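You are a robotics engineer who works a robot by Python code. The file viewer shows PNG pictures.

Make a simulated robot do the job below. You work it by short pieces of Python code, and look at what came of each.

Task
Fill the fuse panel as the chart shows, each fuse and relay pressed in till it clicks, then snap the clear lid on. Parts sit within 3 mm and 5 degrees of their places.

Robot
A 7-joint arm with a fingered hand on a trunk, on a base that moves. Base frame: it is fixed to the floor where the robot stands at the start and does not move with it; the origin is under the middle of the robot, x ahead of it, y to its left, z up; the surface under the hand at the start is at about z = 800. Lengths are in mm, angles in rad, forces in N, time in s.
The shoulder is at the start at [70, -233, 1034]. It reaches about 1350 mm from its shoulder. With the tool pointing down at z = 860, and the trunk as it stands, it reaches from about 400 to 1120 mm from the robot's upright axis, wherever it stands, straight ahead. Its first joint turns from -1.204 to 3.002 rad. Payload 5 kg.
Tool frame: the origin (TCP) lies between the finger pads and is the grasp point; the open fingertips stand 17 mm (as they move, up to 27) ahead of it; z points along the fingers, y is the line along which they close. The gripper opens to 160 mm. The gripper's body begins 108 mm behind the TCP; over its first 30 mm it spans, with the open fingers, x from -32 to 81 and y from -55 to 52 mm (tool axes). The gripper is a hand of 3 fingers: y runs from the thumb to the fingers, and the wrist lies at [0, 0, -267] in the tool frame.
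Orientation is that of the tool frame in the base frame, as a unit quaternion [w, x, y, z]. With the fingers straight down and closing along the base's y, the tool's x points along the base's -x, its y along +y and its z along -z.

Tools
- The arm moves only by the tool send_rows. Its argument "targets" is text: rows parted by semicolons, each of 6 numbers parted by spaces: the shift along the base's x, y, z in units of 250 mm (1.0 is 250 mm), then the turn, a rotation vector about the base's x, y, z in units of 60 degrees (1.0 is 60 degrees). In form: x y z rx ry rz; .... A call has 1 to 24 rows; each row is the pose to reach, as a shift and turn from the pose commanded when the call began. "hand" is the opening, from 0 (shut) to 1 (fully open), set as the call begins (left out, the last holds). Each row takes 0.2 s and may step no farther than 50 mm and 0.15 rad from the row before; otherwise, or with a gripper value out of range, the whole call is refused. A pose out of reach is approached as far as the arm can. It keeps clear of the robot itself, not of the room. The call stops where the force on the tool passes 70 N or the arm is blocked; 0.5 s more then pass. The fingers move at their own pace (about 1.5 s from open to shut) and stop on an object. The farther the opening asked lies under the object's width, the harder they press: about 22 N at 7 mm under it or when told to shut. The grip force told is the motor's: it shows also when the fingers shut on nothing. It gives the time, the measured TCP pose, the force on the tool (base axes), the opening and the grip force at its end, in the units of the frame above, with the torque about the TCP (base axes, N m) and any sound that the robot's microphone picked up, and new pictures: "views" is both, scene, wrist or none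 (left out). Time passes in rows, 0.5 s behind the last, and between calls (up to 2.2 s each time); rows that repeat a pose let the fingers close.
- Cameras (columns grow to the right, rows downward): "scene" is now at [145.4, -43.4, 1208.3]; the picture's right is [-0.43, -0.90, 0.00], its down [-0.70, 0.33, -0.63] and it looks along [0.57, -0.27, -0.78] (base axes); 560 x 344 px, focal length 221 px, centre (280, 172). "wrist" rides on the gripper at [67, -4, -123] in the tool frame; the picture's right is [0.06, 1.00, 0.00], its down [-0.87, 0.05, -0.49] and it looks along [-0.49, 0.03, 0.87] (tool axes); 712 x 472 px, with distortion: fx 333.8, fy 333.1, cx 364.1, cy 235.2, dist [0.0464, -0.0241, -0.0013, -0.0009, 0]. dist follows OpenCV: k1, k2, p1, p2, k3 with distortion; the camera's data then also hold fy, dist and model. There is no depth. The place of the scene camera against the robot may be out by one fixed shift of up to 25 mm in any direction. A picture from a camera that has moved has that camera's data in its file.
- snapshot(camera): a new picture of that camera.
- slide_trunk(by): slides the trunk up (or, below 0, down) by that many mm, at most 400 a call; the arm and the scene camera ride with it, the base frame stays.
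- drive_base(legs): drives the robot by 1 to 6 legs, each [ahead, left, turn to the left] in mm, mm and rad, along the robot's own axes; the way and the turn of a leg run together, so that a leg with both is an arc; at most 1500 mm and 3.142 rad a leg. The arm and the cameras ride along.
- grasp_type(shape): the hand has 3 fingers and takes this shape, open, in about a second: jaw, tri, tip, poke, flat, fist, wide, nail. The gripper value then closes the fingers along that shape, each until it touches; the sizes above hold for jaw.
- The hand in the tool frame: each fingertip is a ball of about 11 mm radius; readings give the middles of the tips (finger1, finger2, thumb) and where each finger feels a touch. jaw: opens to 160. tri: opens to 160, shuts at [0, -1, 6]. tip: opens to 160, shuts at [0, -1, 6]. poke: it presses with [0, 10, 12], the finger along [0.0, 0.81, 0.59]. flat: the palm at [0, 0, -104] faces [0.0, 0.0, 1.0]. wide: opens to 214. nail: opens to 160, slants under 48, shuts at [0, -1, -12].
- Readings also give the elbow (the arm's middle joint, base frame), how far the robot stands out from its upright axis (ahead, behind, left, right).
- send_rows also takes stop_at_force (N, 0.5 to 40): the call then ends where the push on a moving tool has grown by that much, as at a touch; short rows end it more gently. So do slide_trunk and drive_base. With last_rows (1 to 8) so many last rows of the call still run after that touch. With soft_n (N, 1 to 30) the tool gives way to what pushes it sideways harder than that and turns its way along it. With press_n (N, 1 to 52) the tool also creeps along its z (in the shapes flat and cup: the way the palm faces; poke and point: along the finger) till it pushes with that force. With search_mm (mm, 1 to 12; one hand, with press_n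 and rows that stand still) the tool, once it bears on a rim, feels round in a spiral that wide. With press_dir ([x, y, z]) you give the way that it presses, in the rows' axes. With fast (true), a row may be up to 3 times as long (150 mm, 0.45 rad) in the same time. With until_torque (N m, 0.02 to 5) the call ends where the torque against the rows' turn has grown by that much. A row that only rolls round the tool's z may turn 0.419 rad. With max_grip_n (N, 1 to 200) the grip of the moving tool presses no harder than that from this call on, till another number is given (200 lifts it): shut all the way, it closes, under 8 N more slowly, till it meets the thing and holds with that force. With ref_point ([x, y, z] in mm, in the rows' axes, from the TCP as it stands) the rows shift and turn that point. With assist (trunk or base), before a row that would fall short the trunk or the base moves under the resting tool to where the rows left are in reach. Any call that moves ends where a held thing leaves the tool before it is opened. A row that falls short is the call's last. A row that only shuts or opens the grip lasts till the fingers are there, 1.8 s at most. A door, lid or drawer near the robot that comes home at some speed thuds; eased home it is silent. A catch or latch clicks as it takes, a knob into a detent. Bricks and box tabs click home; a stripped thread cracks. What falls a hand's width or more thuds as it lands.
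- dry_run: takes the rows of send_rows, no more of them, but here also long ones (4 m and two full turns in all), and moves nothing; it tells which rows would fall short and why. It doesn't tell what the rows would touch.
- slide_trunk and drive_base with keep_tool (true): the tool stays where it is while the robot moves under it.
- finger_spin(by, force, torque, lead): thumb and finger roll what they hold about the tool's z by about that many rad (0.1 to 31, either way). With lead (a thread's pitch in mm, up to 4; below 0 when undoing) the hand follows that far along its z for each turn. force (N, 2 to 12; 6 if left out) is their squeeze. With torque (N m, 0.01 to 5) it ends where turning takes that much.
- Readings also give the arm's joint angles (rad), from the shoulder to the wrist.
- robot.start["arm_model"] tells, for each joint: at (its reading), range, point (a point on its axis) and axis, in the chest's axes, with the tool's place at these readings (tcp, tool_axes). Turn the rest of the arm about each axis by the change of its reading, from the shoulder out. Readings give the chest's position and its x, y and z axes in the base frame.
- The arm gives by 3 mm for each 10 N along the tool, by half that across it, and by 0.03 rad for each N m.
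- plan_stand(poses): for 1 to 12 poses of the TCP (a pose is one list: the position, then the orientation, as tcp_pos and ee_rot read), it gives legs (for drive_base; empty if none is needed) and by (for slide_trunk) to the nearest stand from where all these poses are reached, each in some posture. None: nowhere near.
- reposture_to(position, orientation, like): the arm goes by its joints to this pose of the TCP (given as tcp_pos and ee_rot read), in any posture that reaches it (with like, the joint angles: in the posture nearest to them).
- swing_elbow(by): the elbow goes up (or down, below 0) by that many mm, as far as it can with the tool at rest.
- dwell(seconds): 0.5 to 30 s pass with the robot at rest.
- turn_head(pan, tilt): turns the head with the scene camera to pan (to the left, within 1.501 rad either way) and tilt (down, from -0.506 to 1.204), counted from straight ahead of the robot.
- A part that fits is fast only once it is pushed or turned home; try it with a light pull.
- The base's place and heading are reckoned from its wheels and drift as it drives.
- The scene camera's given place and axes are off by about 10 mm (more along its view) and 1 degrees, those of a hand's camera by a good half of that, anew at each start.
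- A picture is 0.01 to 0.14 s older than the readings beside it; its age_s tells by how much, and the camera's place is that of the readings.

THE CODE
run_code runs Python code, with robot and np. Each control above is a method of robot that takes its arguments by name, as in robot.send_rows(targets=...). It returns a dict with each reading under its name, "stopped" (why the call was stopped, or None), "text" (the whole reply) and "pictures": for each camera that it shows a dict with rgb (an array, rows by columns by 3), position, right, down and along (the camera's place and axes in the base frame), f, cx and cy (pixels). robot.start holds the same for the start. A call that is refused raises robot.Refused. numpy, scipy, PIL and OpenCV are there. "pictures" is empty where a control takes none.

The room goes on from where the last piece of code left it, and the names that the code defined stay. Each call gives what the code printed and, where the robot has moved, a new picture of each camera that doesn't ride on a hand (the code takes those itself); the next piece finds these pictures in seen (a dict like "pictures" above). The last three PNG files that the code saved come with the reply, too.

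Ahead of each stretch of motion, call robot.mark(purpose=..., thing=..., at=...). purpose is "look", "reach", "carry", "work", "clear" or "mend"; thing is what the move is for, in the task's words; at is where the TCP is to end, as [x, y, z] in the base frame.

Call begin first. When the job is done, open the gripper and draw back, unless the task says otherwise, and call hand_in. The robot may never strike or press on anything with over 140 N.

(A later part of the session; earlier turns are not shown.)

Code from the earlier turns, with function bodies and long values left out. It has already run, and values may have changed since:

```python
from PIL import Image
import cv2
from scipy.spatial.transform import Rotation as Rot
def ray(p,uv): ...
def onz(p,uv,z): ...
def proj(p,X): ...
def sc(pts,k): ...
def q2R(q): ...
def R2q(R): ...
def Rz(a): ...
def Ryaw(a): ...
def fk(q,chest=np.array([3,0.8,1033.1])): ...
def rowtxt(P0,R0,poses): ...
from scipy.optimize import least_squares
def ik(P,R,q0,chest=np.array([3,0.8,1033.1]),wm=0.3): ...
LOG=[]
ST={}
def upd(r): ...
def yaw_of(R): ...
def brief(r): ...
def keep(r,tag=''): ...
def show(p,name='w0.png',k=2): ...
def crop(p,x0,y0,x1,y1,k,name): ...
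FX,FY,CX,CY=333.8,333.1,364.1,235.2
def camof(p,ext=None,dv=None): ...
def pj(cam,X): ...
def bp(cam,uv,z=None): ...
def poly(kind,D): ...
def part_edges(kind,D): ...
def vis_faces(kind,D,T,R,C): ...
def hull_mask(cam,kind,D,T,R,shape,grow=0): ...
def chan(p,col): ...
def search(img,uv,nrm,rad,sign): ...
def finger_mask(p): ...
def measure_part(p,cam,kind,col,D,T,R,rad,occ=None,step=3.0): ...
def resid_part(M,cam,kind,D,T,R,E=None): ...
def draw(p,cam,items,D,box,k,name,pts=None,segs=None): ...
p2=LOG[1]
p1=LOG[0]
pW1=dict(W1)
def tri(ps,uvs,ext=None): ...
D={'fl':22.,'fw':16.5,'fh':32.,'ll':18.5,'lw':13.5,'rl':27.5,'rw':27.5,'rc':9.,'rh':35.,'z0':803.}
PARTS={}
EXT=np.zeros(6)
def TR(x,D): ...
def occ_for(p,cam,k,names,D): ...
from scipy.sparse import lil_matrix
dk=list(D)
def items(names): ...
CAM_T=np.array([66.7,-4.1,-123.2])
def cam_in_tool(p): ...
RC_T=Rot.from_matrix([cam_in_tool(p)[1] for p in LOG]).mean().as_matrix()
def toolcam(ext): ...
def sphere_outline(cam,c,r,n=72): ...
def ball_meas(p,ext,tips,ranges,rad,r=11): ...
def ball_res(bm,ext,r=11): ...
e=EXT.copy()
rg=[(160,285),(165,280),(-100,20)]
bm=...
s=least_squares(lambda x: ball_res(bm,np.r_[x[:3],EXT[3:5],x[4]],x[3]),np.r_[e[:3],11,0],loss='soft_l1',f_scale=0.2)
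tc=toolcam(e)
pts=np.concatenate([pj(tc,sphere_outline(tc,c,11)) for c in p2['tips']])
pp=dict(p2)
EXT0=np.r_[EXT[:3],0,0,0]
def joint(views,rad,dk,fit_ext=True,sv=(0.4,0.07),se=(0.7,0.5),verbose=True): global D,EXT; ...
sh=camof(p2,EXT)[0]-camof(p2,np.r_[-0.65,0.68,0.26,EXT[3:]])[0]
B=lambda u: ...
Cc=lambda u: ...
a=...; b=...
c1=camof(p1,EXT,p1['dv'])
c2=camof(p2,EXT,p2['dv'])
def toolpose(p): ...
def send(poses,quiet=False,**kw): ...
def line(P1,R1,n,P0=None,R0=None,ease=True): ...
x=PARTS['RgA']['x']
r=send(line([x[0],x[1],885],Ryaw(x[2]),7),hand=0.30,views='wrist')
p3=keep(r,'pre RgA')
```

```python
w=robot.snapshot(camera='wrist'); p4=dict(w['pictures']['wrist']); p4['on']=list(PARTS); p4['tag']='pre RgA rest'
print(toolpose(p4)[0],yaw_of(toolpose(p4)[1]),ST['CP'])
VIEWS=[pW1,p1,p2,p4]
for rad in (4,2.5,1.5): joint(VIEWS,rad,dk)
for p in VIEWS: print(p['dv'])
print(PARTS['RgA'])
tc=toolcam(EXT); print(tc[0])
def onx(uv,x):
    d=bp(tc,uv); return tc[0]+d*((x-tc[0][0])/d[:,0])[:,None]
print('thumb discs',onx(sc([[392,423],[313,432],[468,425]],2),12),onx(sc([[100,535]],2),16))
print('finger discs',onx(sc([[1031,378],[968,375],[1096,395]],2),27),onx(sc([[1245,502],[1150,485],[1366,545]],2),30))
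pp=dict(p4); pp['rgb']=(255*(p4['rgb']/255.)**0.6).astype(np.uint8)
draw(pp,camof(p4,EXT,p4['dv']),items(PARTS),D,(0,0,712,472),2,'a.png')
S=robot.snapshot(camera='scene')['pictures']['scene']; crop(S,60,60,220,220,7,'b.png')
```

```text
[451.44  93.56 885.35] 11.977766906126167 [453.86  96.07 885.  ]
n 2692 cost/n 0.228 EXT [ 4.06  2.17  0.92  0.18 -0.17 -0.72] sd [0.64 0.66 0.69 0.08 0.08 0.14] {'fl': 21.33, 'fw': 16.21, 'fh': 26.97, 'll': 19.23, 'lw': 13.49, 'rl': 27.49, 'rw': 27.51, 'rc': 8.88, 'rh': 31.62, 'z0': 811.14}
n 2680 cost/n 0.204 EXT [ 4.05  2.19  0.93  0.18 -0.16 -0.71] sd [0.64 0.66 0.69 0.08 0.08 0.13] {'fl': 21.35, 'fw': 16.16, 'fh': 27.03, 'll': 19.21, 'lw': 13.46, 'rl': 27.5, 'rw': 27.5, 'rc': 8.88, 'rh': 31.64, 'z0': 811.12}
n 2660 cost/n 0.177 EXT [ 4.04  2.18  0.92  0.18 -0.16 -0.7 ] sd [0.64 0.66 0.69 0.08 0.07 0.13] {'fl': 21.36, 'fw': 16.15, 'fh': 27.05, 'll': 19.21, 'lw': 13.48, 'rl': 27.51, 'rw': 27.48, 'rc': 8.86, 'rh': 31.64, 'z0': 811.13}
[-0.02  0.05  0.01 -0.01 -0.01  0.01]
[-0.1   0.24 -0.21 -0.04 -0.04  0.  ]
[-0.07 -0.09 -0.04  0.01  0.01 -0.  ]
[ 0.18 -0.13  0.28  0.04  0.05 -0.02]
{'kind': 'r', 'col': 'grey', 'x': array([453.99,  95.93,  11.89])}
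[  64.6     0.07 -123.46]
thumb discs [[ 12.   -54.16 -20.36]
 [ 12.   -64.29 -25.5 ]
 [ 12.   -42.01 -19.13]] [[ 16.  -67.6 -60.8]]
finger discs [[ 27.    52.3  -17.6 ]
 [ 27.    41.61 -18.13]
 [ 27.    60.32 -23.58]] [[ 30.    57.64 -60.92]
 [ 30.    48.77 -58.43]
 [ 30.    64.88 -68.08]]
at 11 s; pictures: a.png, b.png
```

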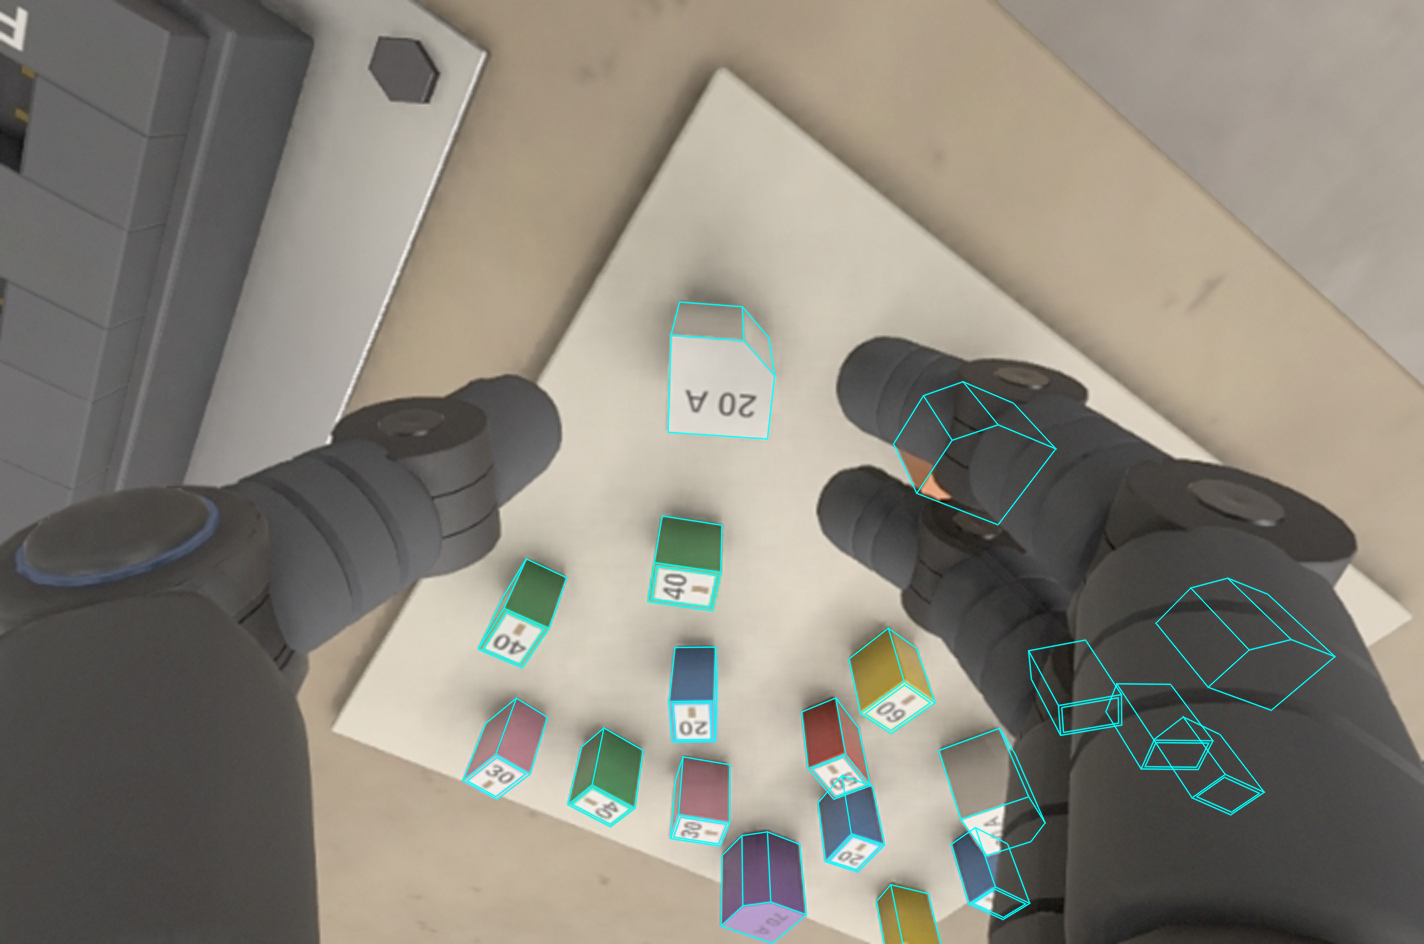

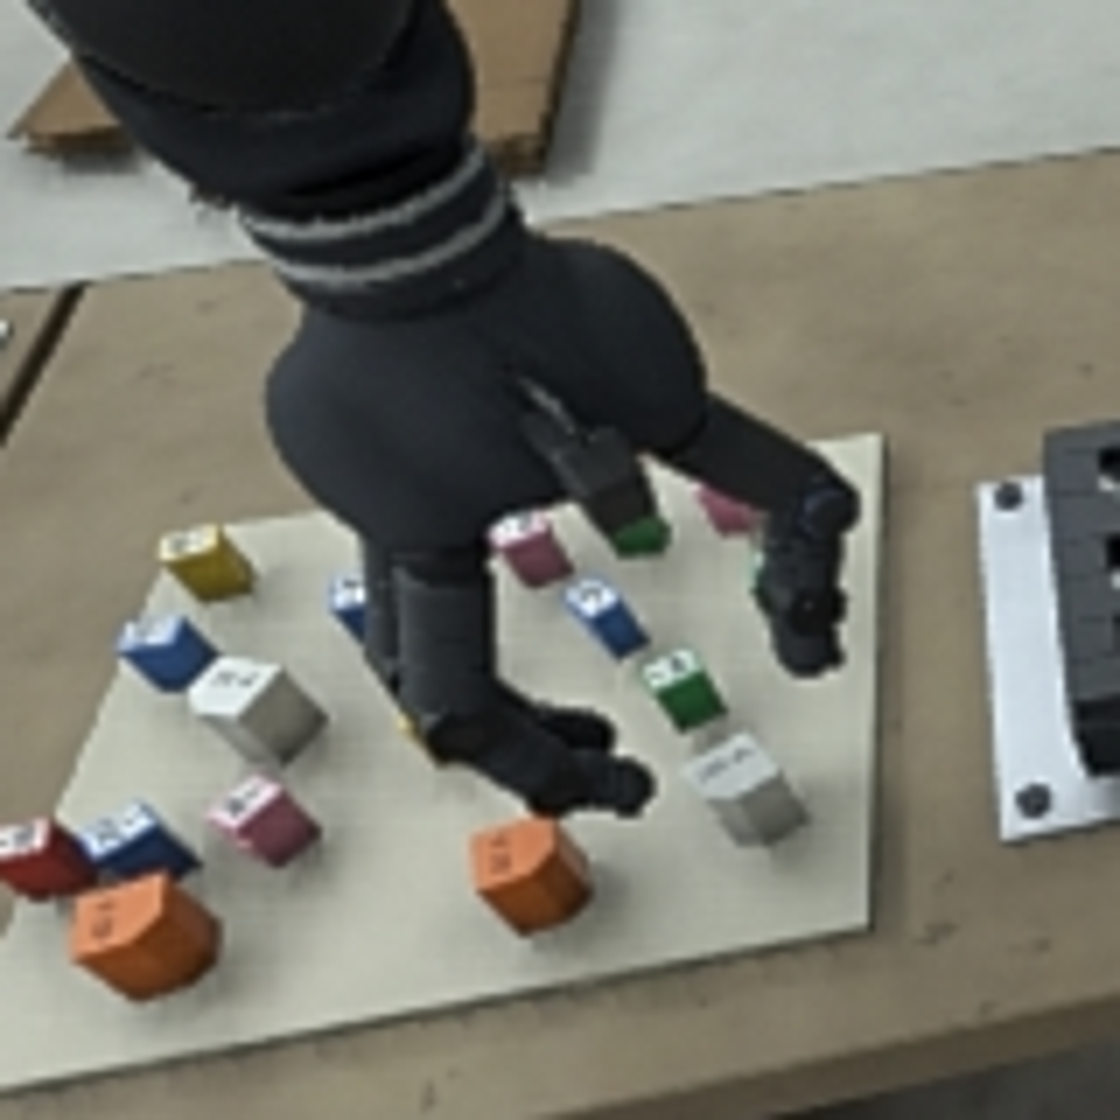

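```python
def obs(r=None,tag=''):
    "log the wrist picture, keep the tool pose from its camera data"
    p=dict((r if r is not None and 'wrist' in r['pictures'] else robot.snapshot(camera='wrist'))['pictures']['wrist'])
    p['tag']=tag; p['tips']=ST['r']['fingertips']; p['gw']=ST['r']['gripper_width']; p['P']=ST['P'].copy(); p['Rq']=ST['R'].copy()
    ST['M'],ST['MR']=toolpose(p); p['M']=ST['M']; p['MR']=ST['MR']; LOG.append(p); return p
def rel(poses):
    "true poses -> rows, as steps from the measured pose"
    return rowtxt(ST['M'],ST['MR'],poses)
def go(poses,tag='',quiet=False,**kw):
    kw.setdefault('views','wrist')
    r=upd(robot.send_rows(targets=rel(poses),**kw)); p=obs(r,tag)
    if not quiet:
        brief(r); print('   M',ST['M'],'yaw %.2f'%yaw_of(ST['MR']),'tilt',np.degrees(ST['MR'][:2,2]),'err',ST['M']-poses[-1][0],'tips',r['fingertips'])
    return r,p
def ln(P1,R1,n,P0=None,R0=None,ease=True):
    return line(P1,R1,n,ST['M'] if P0 is None else P0,ST['MR'] if R0 is None else R0,ease)
ST['M'],ST['MR']=toolpose(p4)
x=PARTS['RgA']['x']; G=np.r_[x[:2],842.5]+Rz(x[2])@[4.4,1.5,0]
r,p=go(ln(G,Ryaw(x[2]),4),'at RgA'); show(p)
```

```text
t=11.9 tcp_pos=[458.4, 98.6, 843.3] force=[0.5, 0.4, 0.0] ft_torque=[-0.02, 0.0, 0.01] gripper_width=46.7 finger_force=0.1 stopped=None yaw=11.9 tilt= [-0.23 -0.02] q= [2.122, 0.168, -2.122, 2.039, -0.939, 0.297, 1.499] | joints allow a turn about the tool's z of: [1.571, -4.538]
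   M [456.83  98.32 843.66] yaw 11.86 tilt [-0.19  0.24] err [-1.16  0.02  1.16] tips [[15.5, 33.9, 6.8], [-15.5, 34.2, 7.4], [0.1, -36.8, 4.9]]
at 12 s; pictures: scene, w0.png
```

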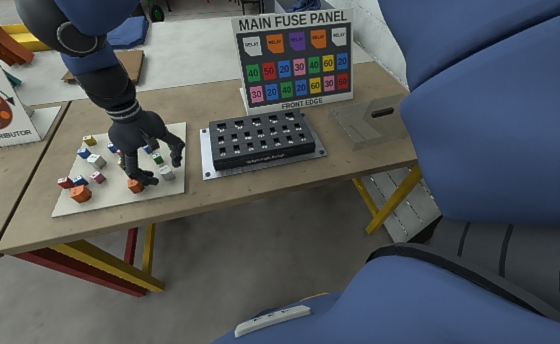

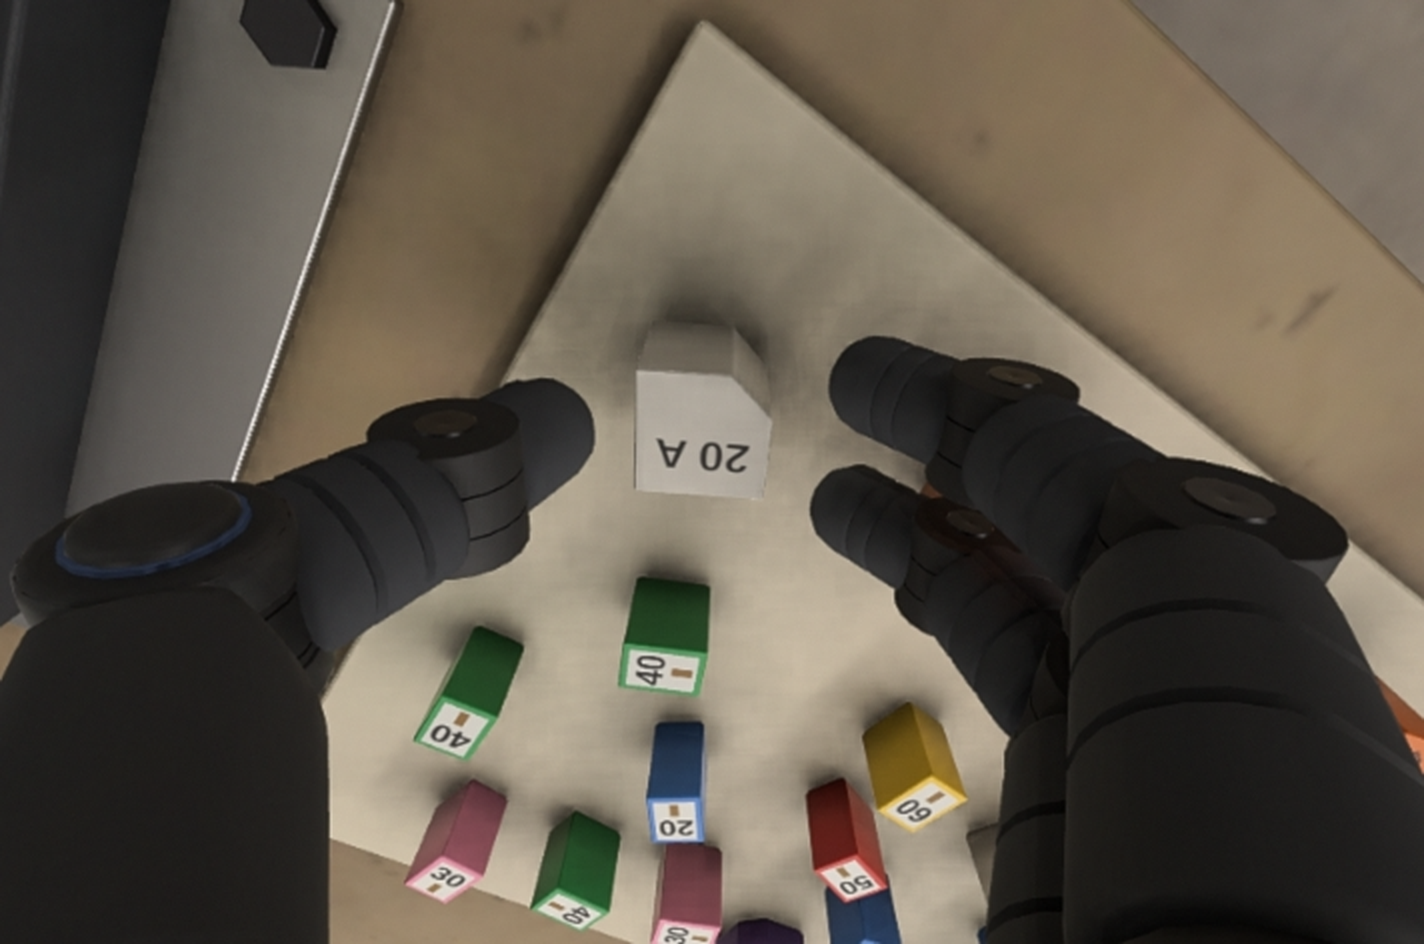

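```python
p5=p; p5['on']=list(PARTS); VIEWS.append(p5)
for rad in (2.5,1.5): joint(VIEWS,rad,dk)
print(p5['dv'],PARTS['RgA']['x'])
def fit_held(p,kind,col,T0,R0,rads=(4,3,2,1.5),sig=(3,6),verbose=True):
    "pose of a part in the tool frame"
    tc=toolcam(EXT); T,R=T0.copy(),R0.copy(); occ=finger_mask(p)
    if col=='grey':
        im=cv2.GaussianBlur(p['rgb'],(3,3),0).astype(int); m=((im.max(2)<50)).astype(np.uint8)
        occ=cv2.dilate(cv2.morphologyEx(m,cv2.MORPH_OPEN,np.ones((5,5),np.uint8)),np.ones((5,5),np.uint8))>0
    occ=np.zeros_like(occ)
    for c in p['tips']:
        for cc,rr in [(np.array(c),11.6)]:
            uv=pj(tc,sphere_outline(tc,cc,rr)); m=np.zeros(occ.shape,np.uint8); cv2.fillConvexPoly(m,cv2.convexHull(uv.round().astype(np.int32)),1)
            if cc[0]>5: occ|=m>0
    h=poly(kind,D)[1]; cen=np.array([0,0,h-7]); c0=T0+R0@cen; x=np.zeros(6)
    def pose(x):
        R=Rot.from_rotvec(np.radians(x[3:])).as_matrix()@R0; return c0+x[:3]-R@cen,R
    for rad in rads:
        T,R=pose(x); M=measure_part(p,tc,kind,col,D,T,R,rad,occ,2.0)
        def f(x):
            e=resid_part(M,tc,kind,D,*pose(x))/0.5
            return np.r_[np.sign(e)*np.sqrt(np.log1p(e*e))*0.6,x/np.repeat(sig,3)]
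        s=least_squares(f,x); x=s.x
    T,R=pose(x); sd=np.sqrt(np.diag(np.linalg.inv(s.jac.T@s.jac)))
    if verbose: print('held: shift',x,'sd',sd,'n',len(M),'rms',resid_part(M,tc,kind,D,T,R).std().round(2),'grip centre',T+R@cen,'axis',np.degrees(R[:2,2]))
    return T,R,M
def in_tool(p,k):
    T,R=TR(PARTS[k]['x'],D); return p['MR'].T@(T-p['M']),p['MR'].T@R
x=PARTS['RgA']['x']; G=np.r_[x[:2],842.7]+Rz(x[2])@[4.4,0.7,0]
robot.mark(purpose='reach',thing='grey relay for R1',at=G.tolist())
r,p=go([(G,Ryaw(x[2]))]*6,'grip RgA',hand=0.0); print(r['text'])
T0,R0=in_tool(p,'RgA'); HT,HR,M=fit_held(p,'r','grey',T0,R0)
draw(p,toolcam(EXT),[('r',HT,HR)],D,(260,130,460,300),6,'a.png',M[:,4:6]);
```

```text
n 3343 cost/n 0.207 EXT [ 4.03  2.31  0.99  0.15 -0.19 -0.71] sd [0.63 0.65 0.68 0.07 0.07 0.12] {'fl': 21.4, 'fw': 16.07, 'fh': 27.42, 'll': 19.14, 'lw': 13.37, 'rl': 27.56, 'rw': 27.42, 'rc': 8.88, 'rh': 31.96, 'z0': 811.37}
n 3288 cost/n 0.175 EXT [ 4.02  2.31  0.99  0.14 -0.19 -0.7 ] sd [0.63 0.65 0.68 0.07 0.07 0.12] {'fl': 21.39, 'fw': 16.06, 'fh': 27.44, 'll': 19.09, 'lw': 13.35, 'rl': 27.56, 'rw': 27.4, 'rc': 8.86, 'rh': 31.95, 'z0': 811.46}
[ 0.14 -0.22  0.41  0.    0.01 -0.03] [454.22  95.81  11.87]
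t=13.6 tcp_pos=[460.7, 99.1, 841.6] force=[0.0, -0.6, 0.2] ft_torque=[0.01, -0.03, -0.01] gripper_width=19.6 finger_force=22.1 stopped=None yaw=11.8 tilt= [0.11 0.01] q= [2.122, 0.166, -2.124, 2.039, -0.941, 0.29, 1.499] | mean force: [-0.05, 0.1, 0.06] / touch: [[11.5, 17.1, 6.0], [-7.4, 13.3, 2.9], [1.6, -9.6, 3.7]] / joints allow a turn about the tool's z of: [1.571, -4.538]
   M [460.17  97.39 842.44] yaw 11.92 tilt [ 0.21 -0.  ] err [ 1.79 -0.01 -0.26] tips [[15.0, 23.7, 7.2], [-15.3, 12.0, 3.7], [-0.3, -18.8, 3.8]]
t: 13.6
tcp_pos: [460.7, 99.1, 841.6]
ee_rot: [0.001, -0.103, 0.995, 0.0]
force: [0.0, -0.6, 0.2]
mean force: [-0.05, 0.1, 0.06]
ft_torque: [0.01, -0.03, -0.01]
gripper_width: 19.6
finger_force: 22.1
shape: tip
fingertips: [[15.0, 23.7, 7.2], [-15.3, 12.0, 3.7], [-0.3, -18.8, 3.8]]
touch: [[11.5, 17.1, 6.0], [-7.4, 13.3, 2.9], [1.6, -9.6, 3.7]]
joint angles: [2.122, 0.166, -2.124, 2.039, -0.941, 0.29, 1.499]
elbow: [365.2, -252.8, 1429.0]
joints allow a turn about the tool's z of: [1.571, -4.538]
trunk travel left (down, up): [-544.0, 396.0]
robot x, y, heading: [-155.9, 97.3, -0.108]
stands out: [667.0, 280.0, 280.0, 389.0]
chest position: [-152.9, 95.0, 1155.0]
chest axes: [[0.9942, -0.1076, -0.0045], [0.1076, 0.9942, 0.0019], [0.0042, -0.0023, 1.0]]
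head pan, tilt: [-0.445, 0.887]
held: shift [-0.11  2.67 -2.03  4.19 -2.6  -5.35] sd [0.2  0.07 0.44 0.45 0.38 0.43] n 106 rms 0.44 grip centre [6.06 2.36 3.99] axis [2.58 4.03]
at 14 s; pictures: scene, a.png
```

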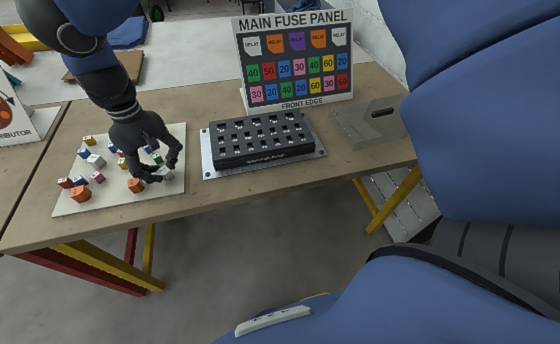

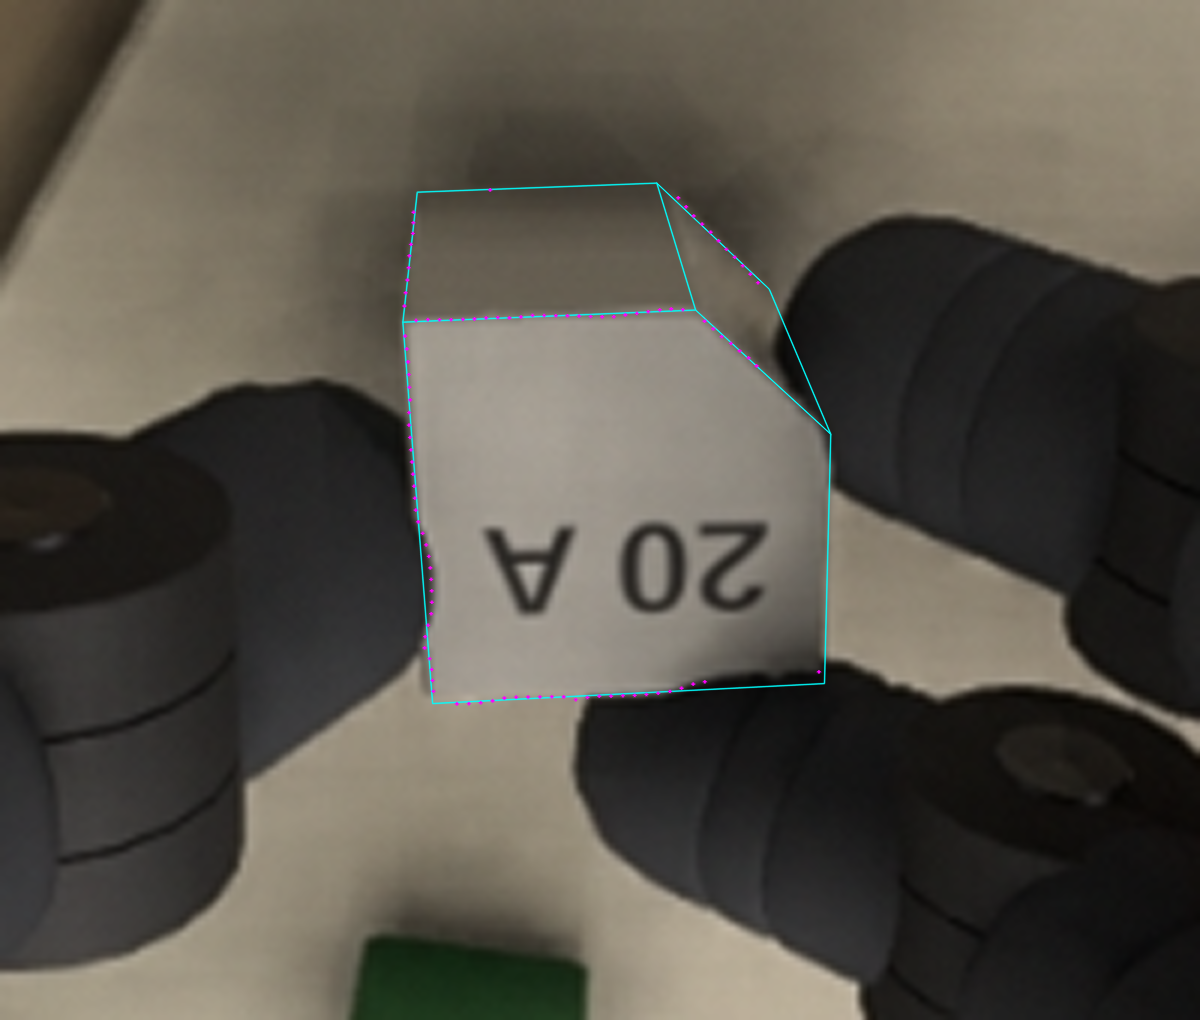

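```python
p=obs(None,'grip rest'); print(p['M'],yaw_of(p['MR']))
HT,HR,M=fit_held(p,'r','grey',HT,HR)
pp=dict(p); pp['rgb']=(255*(p['rgb']/255.)**0.6).astype(np.uint8)
draw(pp,toolcam(EXT),[('r',HT,HR)],D,(260,130,460,300),6,'a.png',M[:,4:6]);
S=robot.snapshot(camera='scene')['pictures']['scene']; crop(S,120,120,200,200,10,'b.png')
```

```text
[460.17  97.39 842.44] 11.921336476138325
held: shift [-0.03 -0.    0.11  0.01 -0.02 -0.13] sd [0.2  0.07 0.45 0.46 0.36 0.44] n 110 rms 0.53 grip centre [6.03 2.36 4.1 ] axis [2.61 4.03]
at 14 s; pictures: a.png, b.png
```

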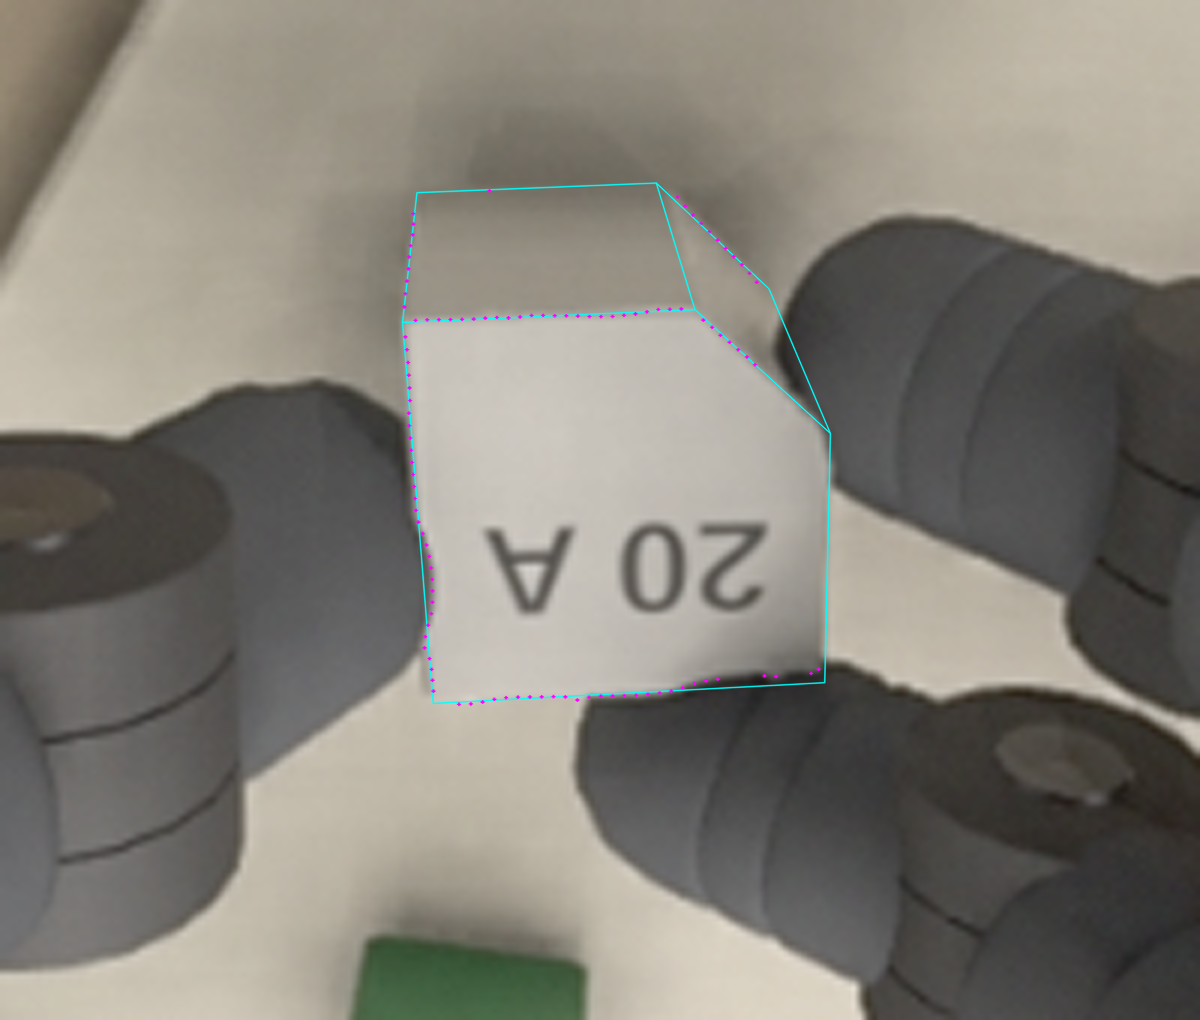

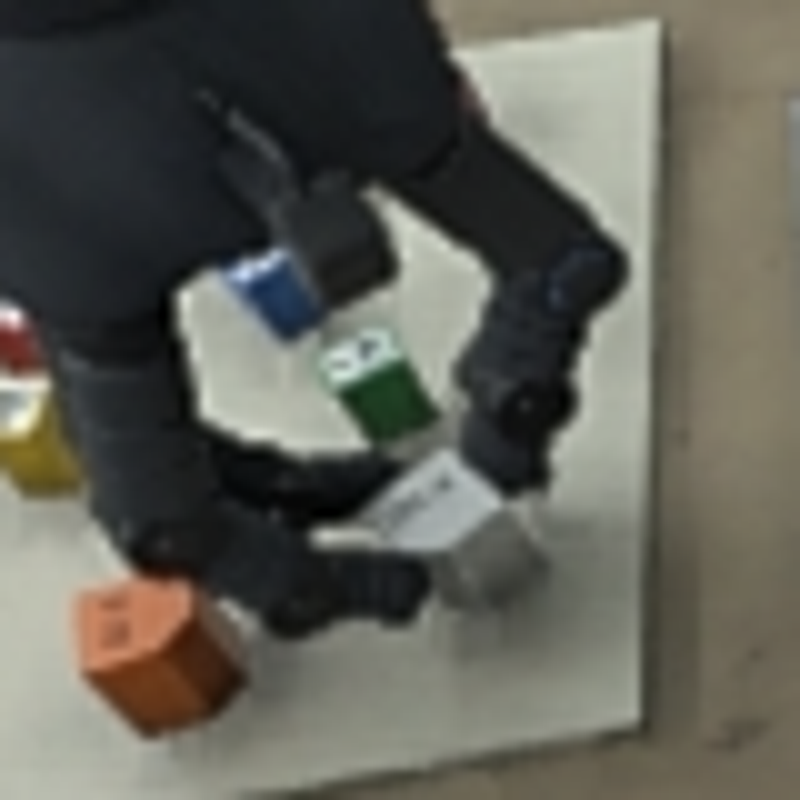

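```python
from scipy.interpolate import CubicSpline
def arc(P1,yaw1,up=25,down=0,zmid=None,vmax=42,wmax=8.0,R1=None,nmin=4,P0=None,R0=None):
    "lift, flow over, sink: a Bezier path; the yaw is taken as given (no wrapping)"
    P0=ST['M'] if P0 is None else np.array(P0,float); R0=ST['MR'] if R0 is None else R0; P1=np.array(P1,float)
    y0=ST['yaw']+((yaw_of(R0)-ST['yaw']+180)%360-180)
    R1=Ryaw(yaw1) if R1 is None else R1; y1=yaw1+((yaw_of(R1)-yaw1+180)%360-180)
    A=P0+[0,0,up]; B=P1+[0,0,down]; zm=max(A[2],B[2]) if zmid is None else zmid
    c=[A,np.r_[A[:2],zm],np.r_[B[:2],zm],B]; t=np.linspace(0,1,200)[:,None]
    bez=(1-t)**3*c[0]+3*t*(1-t)**2*c[1]+3*t*t*(1-t)*c[2]+t**3*c[3]; fr=t[:,0]*0.6+0.4*(3*t[:,0]**2-2*t[:,0]**3)
    pts=np.r_[np.linspace(P0,A,20)[:-1],bez,np.linspace(B,P1,20)[1:]]; fr=np.r_[np.zeros(19),fr,np.ones(19)]
    slow=np.r_[np.full(19,2.2),np.ones(199),np.full(19,2.2)]
    ds=np.maximum(np.linalg.norm(np.diff(pts,axis=0),axis=1)*slow/vmax,np.abs(np.diff(fr))*abs(y1-y0)/wmax)+1e-9
    ds[-45:]*=np.linspace(1,1.5,45)
    S=np.r_[0,np.cumsum(ds)]; n=max(nmin,int(np.ceil(S[-1]))); out=[]
    e0=Rot.from_matrix(Ryaw(y0).T@R0).as_rotvec(); e1=Rot.from_matrix(Ryaw(y1).T@R1).as_rotvec()
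    for s in np.linspace(0,S[-1],n+1)[1:]:
        f=np.interp(s,S,fr); P=np.array([np.interp(s,S,pts[:,i]) for i in range(3)])
        out.append((P,Ryaw(y0+(y1-y0)*f)@Rot.from_rotvec(e0+(e1-e0)*f).as_matrix()))
    ST['yaw_next']=y1
    return out
ST['yaw']=11.9
robot.mark(purpose='carry',thing='grey relay to R1',at=[532,-108,870])
rows=arc([510,-95,945],-18.5,up=20,zmid=950); print(len(rows))
r,p=go(rows,'over panel'); ST['yaw']=-18.5; print(r.get('touch'))
p6=p; HT,HR,M=fit_held(p,'r','grey',HT,HR)
pp=dict(p); pp['rgb']=(255*(p['rgb']/255.)**0.6).astype(np.uint8)
draw(pp,toolcam(EXT),[('r',HT,HR)],D,(0,0,712,472),2,'a.png');
```

```text
7
t=15.5 tcp_pos=[510.6, -92.7, 942.0] force=[0.3, 0.4, 0.5] ft_torque=[0.0, 0.01, -0.02] gripper_width=19.4 finger_force=22.1 stopped=None yaw=-18.6 tilt= [-0.21  0.15] q= [2.269, 0.478, -2.197, 2.016, -1.072, 0.44, 1.672] | touch: [[12.2, 17.1, 6.1], [-7.4, 13.6, 3.2], [0.9, -10.0, 4.6]] / joints allow a turn about the tool's z of: [1.396, -4.712]
   M [509.59 -94.59 942.37] yaw -18.65 tilt [-0.24  0.22] err [-0.41  0.41 -2.63] tips [[15.0, 23.7, 7.2], [-14.6, 11.4, 4.0], [-0.3, -18.8, 3.8]]
[[12.2, 17.1, 6.1], [-7.4, 13.6, 3.2], [0.9, -10.0, 4.6]]
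held: shift [-0.01  0.02  0.06 -0.32  0.75  0.04] sd [0.15 0.05 0.37 0.34 0.23 0.34] n 141 rms 0.53 grip centre [6.02 2.38 4.16] axis [1.85 3.71]
at 15 s; pictures: scene, a.png
```

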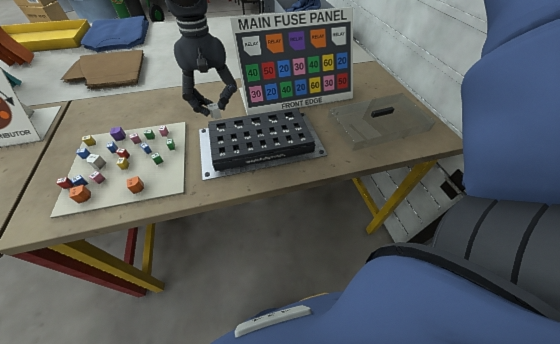

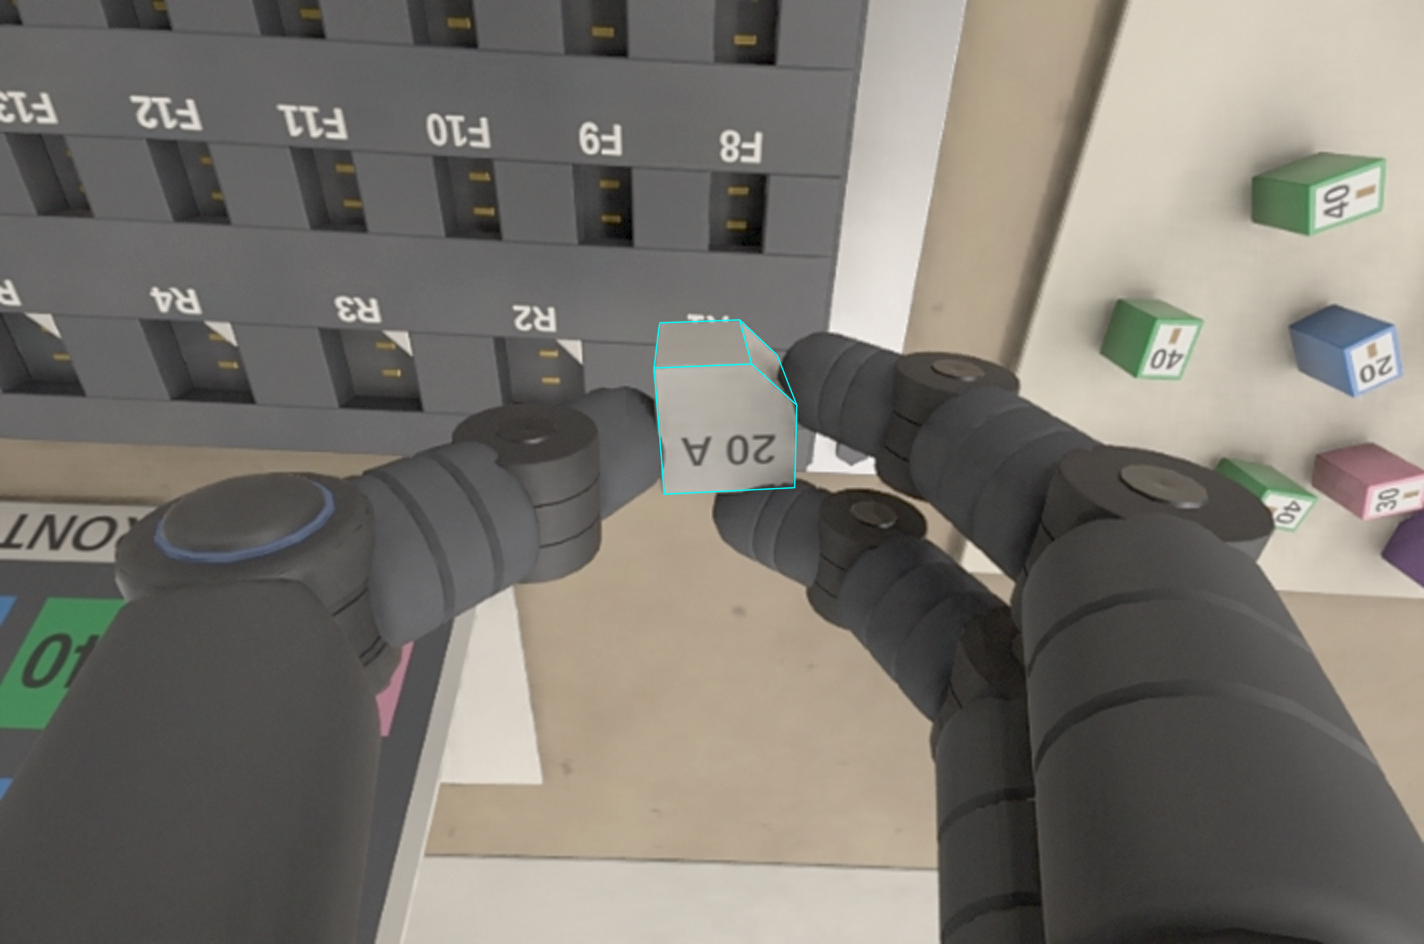

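```python
cam6=camof(p6,EXT)
pk={'F8':[[713,172],[767,174],[763,253],[709,250]],'F11':[[290,146],[350,149],[369,230],[310,227]],'R3':[[319,327],[411,332],[422,412],[340,407]],'R4':[[140,319],[232,323],[249,402],[168,398]],'F1':[[715,62],[775,65]]}
for k,v in pk.items():
    X=bp(cam6,sc(v,2),849.5); print(k,X[:,:2].tolist(),X.mean(0),np.linalg.norm(X-np.roll(X,1,0),axis=1))
pp=dict(p6); pp['rgb']=(255*np.clip(p6['rgb']/160.,0,1)**0.7).astype(np.uint8)
crop(pp,140,0,440,215,5,'a.png')
```

```text
F8 [[465.88034115943566, -85.00497092701653], [470.4087880716055, -69.71190996975028], [491.9164330910524, -75.9461677504278], [486.8144433662067, -92.0460522447632]] [478.76 -80.68 849.5 ] [22.09 15.95 22.39 16.89]
F11 [[429.61415450640396, -201.3896979340761], [434.4542419539236, -185.1318546358392], [455.76648174525553, -191.26418570295948], [450.7007695205638, -208.10484814152733]] [ 442.63 -196.47  849.5 ] [22.13 16.96 22.18 17.59]
R3 [[479.10671263833126, -222.4641549697534], [487.8576371452426, -194.33190015007168], [514.989729334497, -204.43780192096713], [506.32982322302786, -230.95139838605903]] [ 497.07 -213.05  849.5 ] [28.52 29.46 28.95 27.89]
R4 [[462.76767382851335, -276.7811096658195], [471.1337298335021, -248.906950684651], [497.043603101428, -260.0847198474652], [488.99007353522836, -285.9036598208364]] [ 479.98 -267.92  849.5 ] [27.76 29.1  28.22 27.05]
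F1 [[439.77436585433486, -77.26015942437084], [444.59542477797885, -61.51800209239196]] [442.18 -69.39 849.5 ] [16.46 16.46]
at 15 s; pictures: a.png
```

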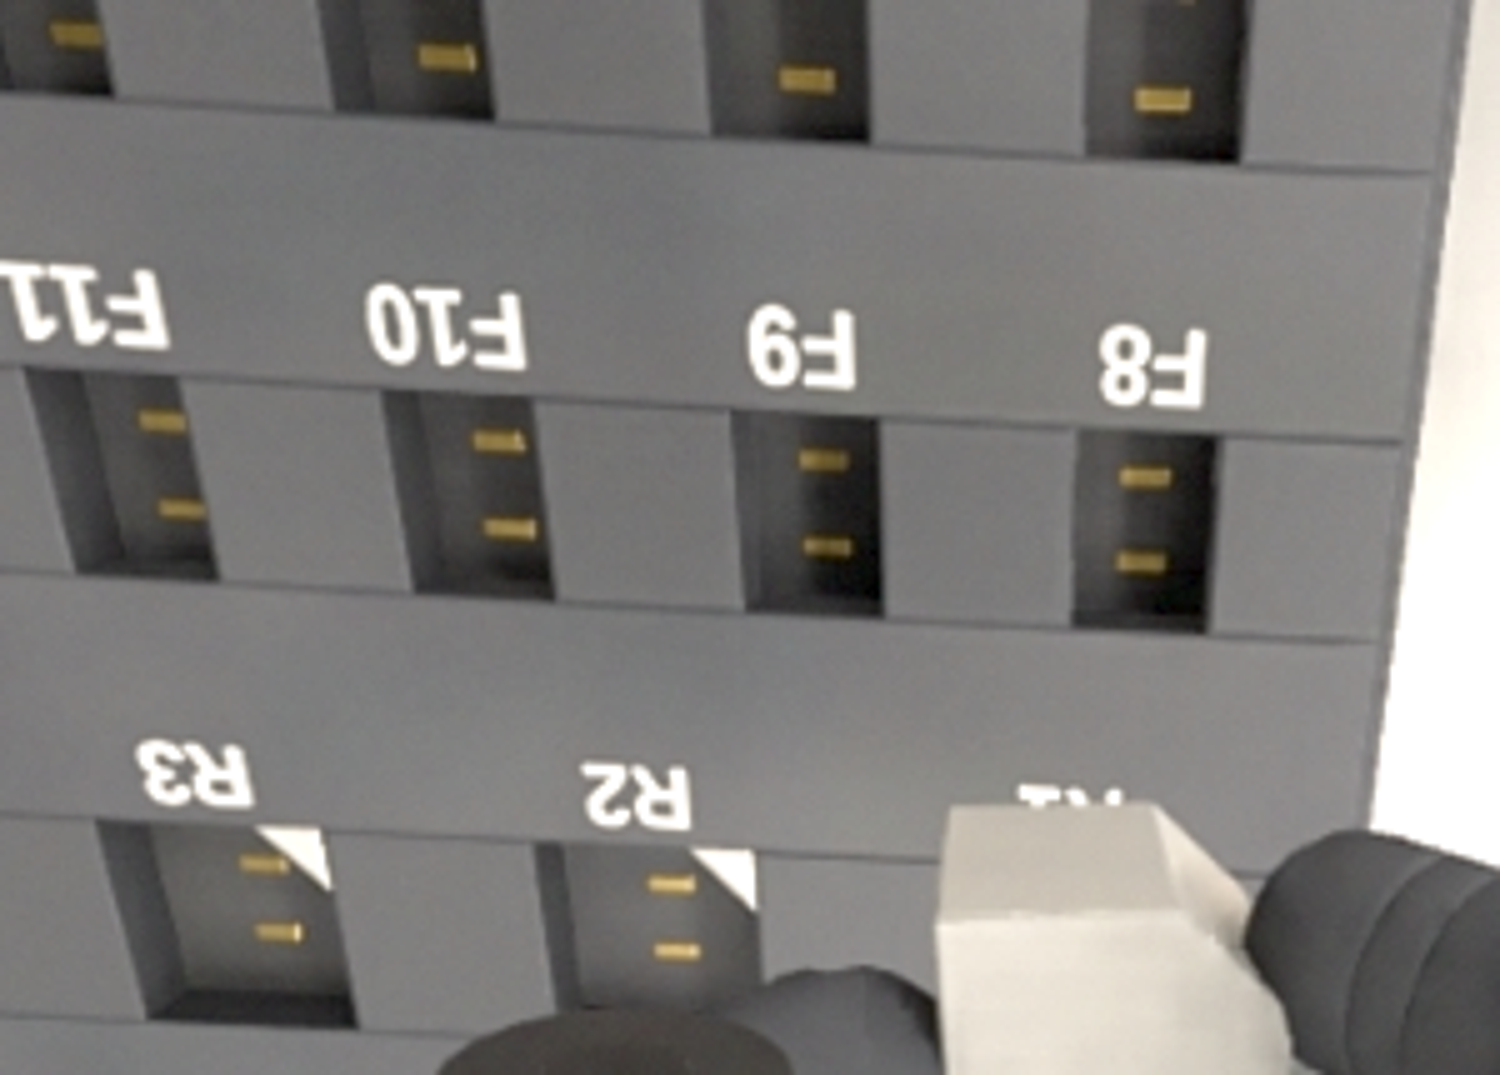

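```python
src2=r'''
def slot_local(name,Q):
    i=int(name[1:])
    if name[0]=='R': return np.array([Q['a3'],(3-i)*Q['pr']])
    return np.array([Q['a1'],(4-i)*Q['pf']]) if i<=7 else np.array([0,(11-i)*Q['pf']])
SLOTS=['F%d'%i for i in range(1,15)]+['R%d'%i for i in range(1,6)]
def slot_world(name,Q): return np.array([Q['x'],Q['y'],Q['z']])+Rz(Q['yaw'])@np.r_[slot_local(name,Q),0]
def panel_edges(Q):
    A=[];B=[];nm=[]
    for s in SLOTS:
        c=slot_local(s,Q); a,b=(Q['sr']/2,Q['sr']/2) if s[0]=='R' else (Q['sl']/2,Q['sw']/2)
        if s[0]=='R': k=Q['sc']; ed=[([a,b],[-a+k,b]),([-a,b-k],[-a,-b]),([-a,-b],[a,-b]),([a,-b],[a,b]),([-a+k,b],[-a,b-k])]
        else: q=[[a,b],[-a,b],[-a,-b],[a,-b]]; ed=[(q[i],q[(i+1)%4]) for i in range(4)]
        for u,v in ed: A.append(np.r_[c+u,0]);B.append(np.r_[c+v,0]);nm.append(s)
    R=Rz(Q['yaw']); T=np.array([Q['x'],Q['y'],Q['z']])
    return np.array(A)@R.T+T,np.array(B)@R.T+T,nm
def hand_mask(p,held=None):
    "fingers as chains of balls, and the held part"
    tc=toolcam(EXT); m=np.zeros(p['rgb'].shape[:2],np.uint8)
    for i,c in enumerate(p['tips']):
        c=np.array(c); sg=-1 if i==2 else 1; ya=abs(c[1])
        ch=[(c,13),(np.array([c[0],sg*(0.85*ya+20),-19]),19),(np.array([c[0],sg*(0.55*ya+42),-60]),23),(np.array([c[0],sg*42,-100]),22)]
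        for (a,ra),(b,rb) in zip(ch[:-1],ch[1:]):
            X=np.r_[sphere_outline(tc,a,ra,24),sphere_outline(tc,b,rb,24)]; cc=(X-tc[0])@tc[1]
            uv=cc[:,:2]/np.maximum(cc[:,2:],5)*FX*1.02+[CX,CY]
            cv2.fillConvexPoly(m,cv2.convexHull(uv.round().astype(np.int32)),1)
    m=m>0
    if held is not None: m|=hull_mask(tc,held[0],D,held[1],held[2],m.shape,4)
    return m
def seated_pose(s,Q,up=0):
    return slot_world(s,Q)+[0,0,-Q['dep']+up],Rz(Q['yaw'])
def measure_panel(p,cam,Q,rad):
    A,B,nm=panel_edges(Q); occ=hand_mask(p,p.get('held')); H,W_=occ.shape; out=[]
    for s in p.get('filled',[]): occ=occ|hull_mask(cam,'r' if s[0]=='R' else 'f',D,*seated_pose(s,Q,6),occ.shape,5)|hull_mask(cam,'r' if s[0]=='R' else 'f',D,*seated_pose(s,Q),occ.shape,5)
    for i in range(len(A)):
        if nm[i] in p.get('filled',[]): continue
        c=(A[i]-cam[0])@cam[1]
        if c[2]<40 or abs(c[0]/c[2])>1.2 or abs(c[1]/c[2])>0.85: continue
        a,b=pj(cam,[A[i],B[i]]); L=np.linalg.norm(b-a)
        if L<9: continue
        s=np.linspace(3/L,1-3/L,max(2,int(L/3))); uv=pj(cam,A[i]+(B[i]-A[i])*s[:,None])
        n=np.array([(b-a)[1],-(b-a)[0]])/L
        if n@((a+b)/2-pj(cam,slot_world(nm[i],Q))[0])<0: n=-n
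        ok=(uv[:,0]>5)&(uv[:,0]<W_-6)&(uv[:,1]>5)&(uv[:,1]<H-6)
        ok&=~occ[np.clip(uv[:,1].round().astype(int),0,H-1),np.clip(uv[:,0].round().astype(int),0,W_-1)]
        if not ok.any(): continue
        s,uv=s[ok],uv[ok]; off,st=search(chan(p,'lum'),uv,np.tile(n,(len(s),1)),rad,+1)
        for j in np.where(st>2.5)[0]: out.append([i,s[j],*n,*(uv[j]+n*off[j])])
    return np.array(out).reshape(-1,6)
def resid_panel(M,cam,AB):
    i=M[:,0].astype(int); X=AB[0][i]+(AB[1][i]-AB[0][i])*M[:,1:2]
    return ((pj(cam,X)-M[:,4:6])*M[:,2:4]).sum(1)
def rob(e,s=0.5): e=e/s; return np.sign(e)*np.sqrt(np.log1p(e*e))*0.6
def fit_panel(views,keys,rad,sv=(0.4,0.07),fit_rot=False):
    global EXT
    for p in views: p.setdefault('dv',np.zeros(6))
    Ms=[measure_panel(p,camof(p,EXT,p['dv']),Q,rad) for p in views]; nk=len(keys); E0=EXT.copy()
    def f(x):
        AB=panel_edges({**Q,**dict(zip(keys,x[:nk]))}); r=[]; ex=E0+x[-6:]
        for i,(p,M) in enumerate(zip(views,Ms)):
            dv=x[nk+6*i:nk+6*i+6]; r+=[rob(resid_panel(M,camof(p,ex,dv),AB)),dv/np.repeat(sv,3)]
        return np.concatenate(r+[x[-6:]/(np.repeat([0.6,0.1],3) if fit_rot else 1e-3)])
    s=least_squares(f,np.r_[[Q[k] for k in keys],np.concatenate([p['dv'] for p in views]),np.zeros(6)],x_scale='jac')
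    Q.update(zip(keys,map(float,s.x[:nk]))); EXT=E0+s.x[-6:]
    for i,p in enumerate(views): p['dv']=s.x[nk+6*i:nk+6*i+6].copy()
    print([len(M) for M in Ms],'cost/n %.3f'%(2*s.cost/sum(len(M) for M in Ms)),{k:round(v,2) for k,v in Q.items()})
    return Ms
def bright(p,g=0.6):
    q=dict(p); q['rgb']=(255*(p['rgb']/255.)**g).astype(np.uint8); return q
'''
open('vis2.py','w').write(src2); exec(src2)
Q=dict(x=442.6,y=-196.5,z=849.5,yaw=-17.3,a1=-48.5,a3=57.,pf=40.4,pr=57.6,sl=22.2,sw=16.9,sr=28.3,sc=8.5,dep=12.)
p6['held']=('r',HT,HR)
for p in (p1,p2): p['tips']=LOG[0]['tips']
p4['tips']=[[15,35,7],[-15,35,7],[0,-42,5]]
keys=['x','y','yaw','a1','a3','pf','pr','sl','sw','sr','sc']
for rad in (4,2.5,1.5): Ms=fit_panel([p6],keys,rad)
for rad in (3,2,1.5): Ms=fit_panel([p1,p2,p4,p6],keys+['z'],rad)
for p in (p1,p2,p4,p6): print(p['dv'])
A,B,nm=panel_edges(Q)
draw(bright(p6),camof(p6,EXT,p6['dv']),[],D,(0,0,440,220),4,'a.png',Ms[-1][:,4:6],list(zip(A,B)));
for s_ in ('R1','R5','F1','F7'): print(s_,slot_world(s_,Q))
```

```text
[494] cost/n 0.050 {'x': 443.05, 'y': -196.65, 'z': 849.5, 'yaw': -17.13, 'a1': -49.53, 'a3': 56.51, 'pf': 40.43, 'pr': 56.66, 'sl': 22.98, 'sw': 17.38, 'sr': 29.0, 'sc': 8.62, 'dep': 12.0}
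[526] cost/n 0.032 {'x': 443.05, 'y': -196.64, 'z': 849.5, 'yaw': -17.13, 'a1': -49.52, 'a3': 56.51, 'pf': 40.43, 'pr': 56.65, 'sl': 22.99, 'sw': 17.38, 'sr': 29.01, 'sc': 8.65, 'dep': 12.0}
[542] cost/n 0.032 {'x': 443.05, 'y': -196.62, 'z': 849.5, 'yaw': -17.13, 'a1': -49.52, 'a3': 56.48, 'pf': 40.43, 'pr': 56.65, 'sl': 22.99, 'sw': 17.38, 'sr': 29.03, 'sc': 8.7, 'dep': 12.0}
[0, 15, 12, 523] cost/n 0.038 {'x': 443.18, 'y': -195.7, 'z': 851.21, 'yaw': -17.14, 'a1': -49.14, 'a3': 56.08, 'pf': 40.12, 'pr': 56.21, 'sl': 22.81, 'sw': 17.24, 'sr': 28.78, 'sc': 8.57, 'dep': 12.0}
[0, 14, 20, 533] cost/n 0.042 {'x': 443.35, 'y': -195.37, 'z': 851.65, 'yaw': -17.14, 'a1': -49.03, 'a3': 55.94, 'pf': 40.03, 'pr': 56.09, 'sl': 22.76, 'sw': 17.21, 'sr': 28.73, 'sc': 8.59, 'dep': 12.0}
[0, 14, 24, 542] cost/n 0.042 {'x': 443.45, 'y': -195.2, 'z': 851.85, 'yaw': -17.14, 'a1': -48.98, 'a3': 55.88, 'pf': 39.99, 'pr': 56.04, 'sl': 22.74, 'sw': 17.19, 'sr': 28.72, 'sc': 8.61, 'dep': 12.0}
[ 0.  0. -0. -0. -0. -0.]
[-0.09 -0.   -0.09  0.   -0.02 -0.  ]
[ 0.06 -0.19 -0.03  0.02  0.01  0.01]
[ 0.13  0.2   0.12 -0.03  0.04  0.03]
R1 [ 529.87 -104.58  851.85]
R5 [ 463.81 -318.77  851.85]
F1 [432.   -66.13 851.85]
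F7 [ 361.29 -295.41  851.85]
at 15 s; pictures: a.png
```

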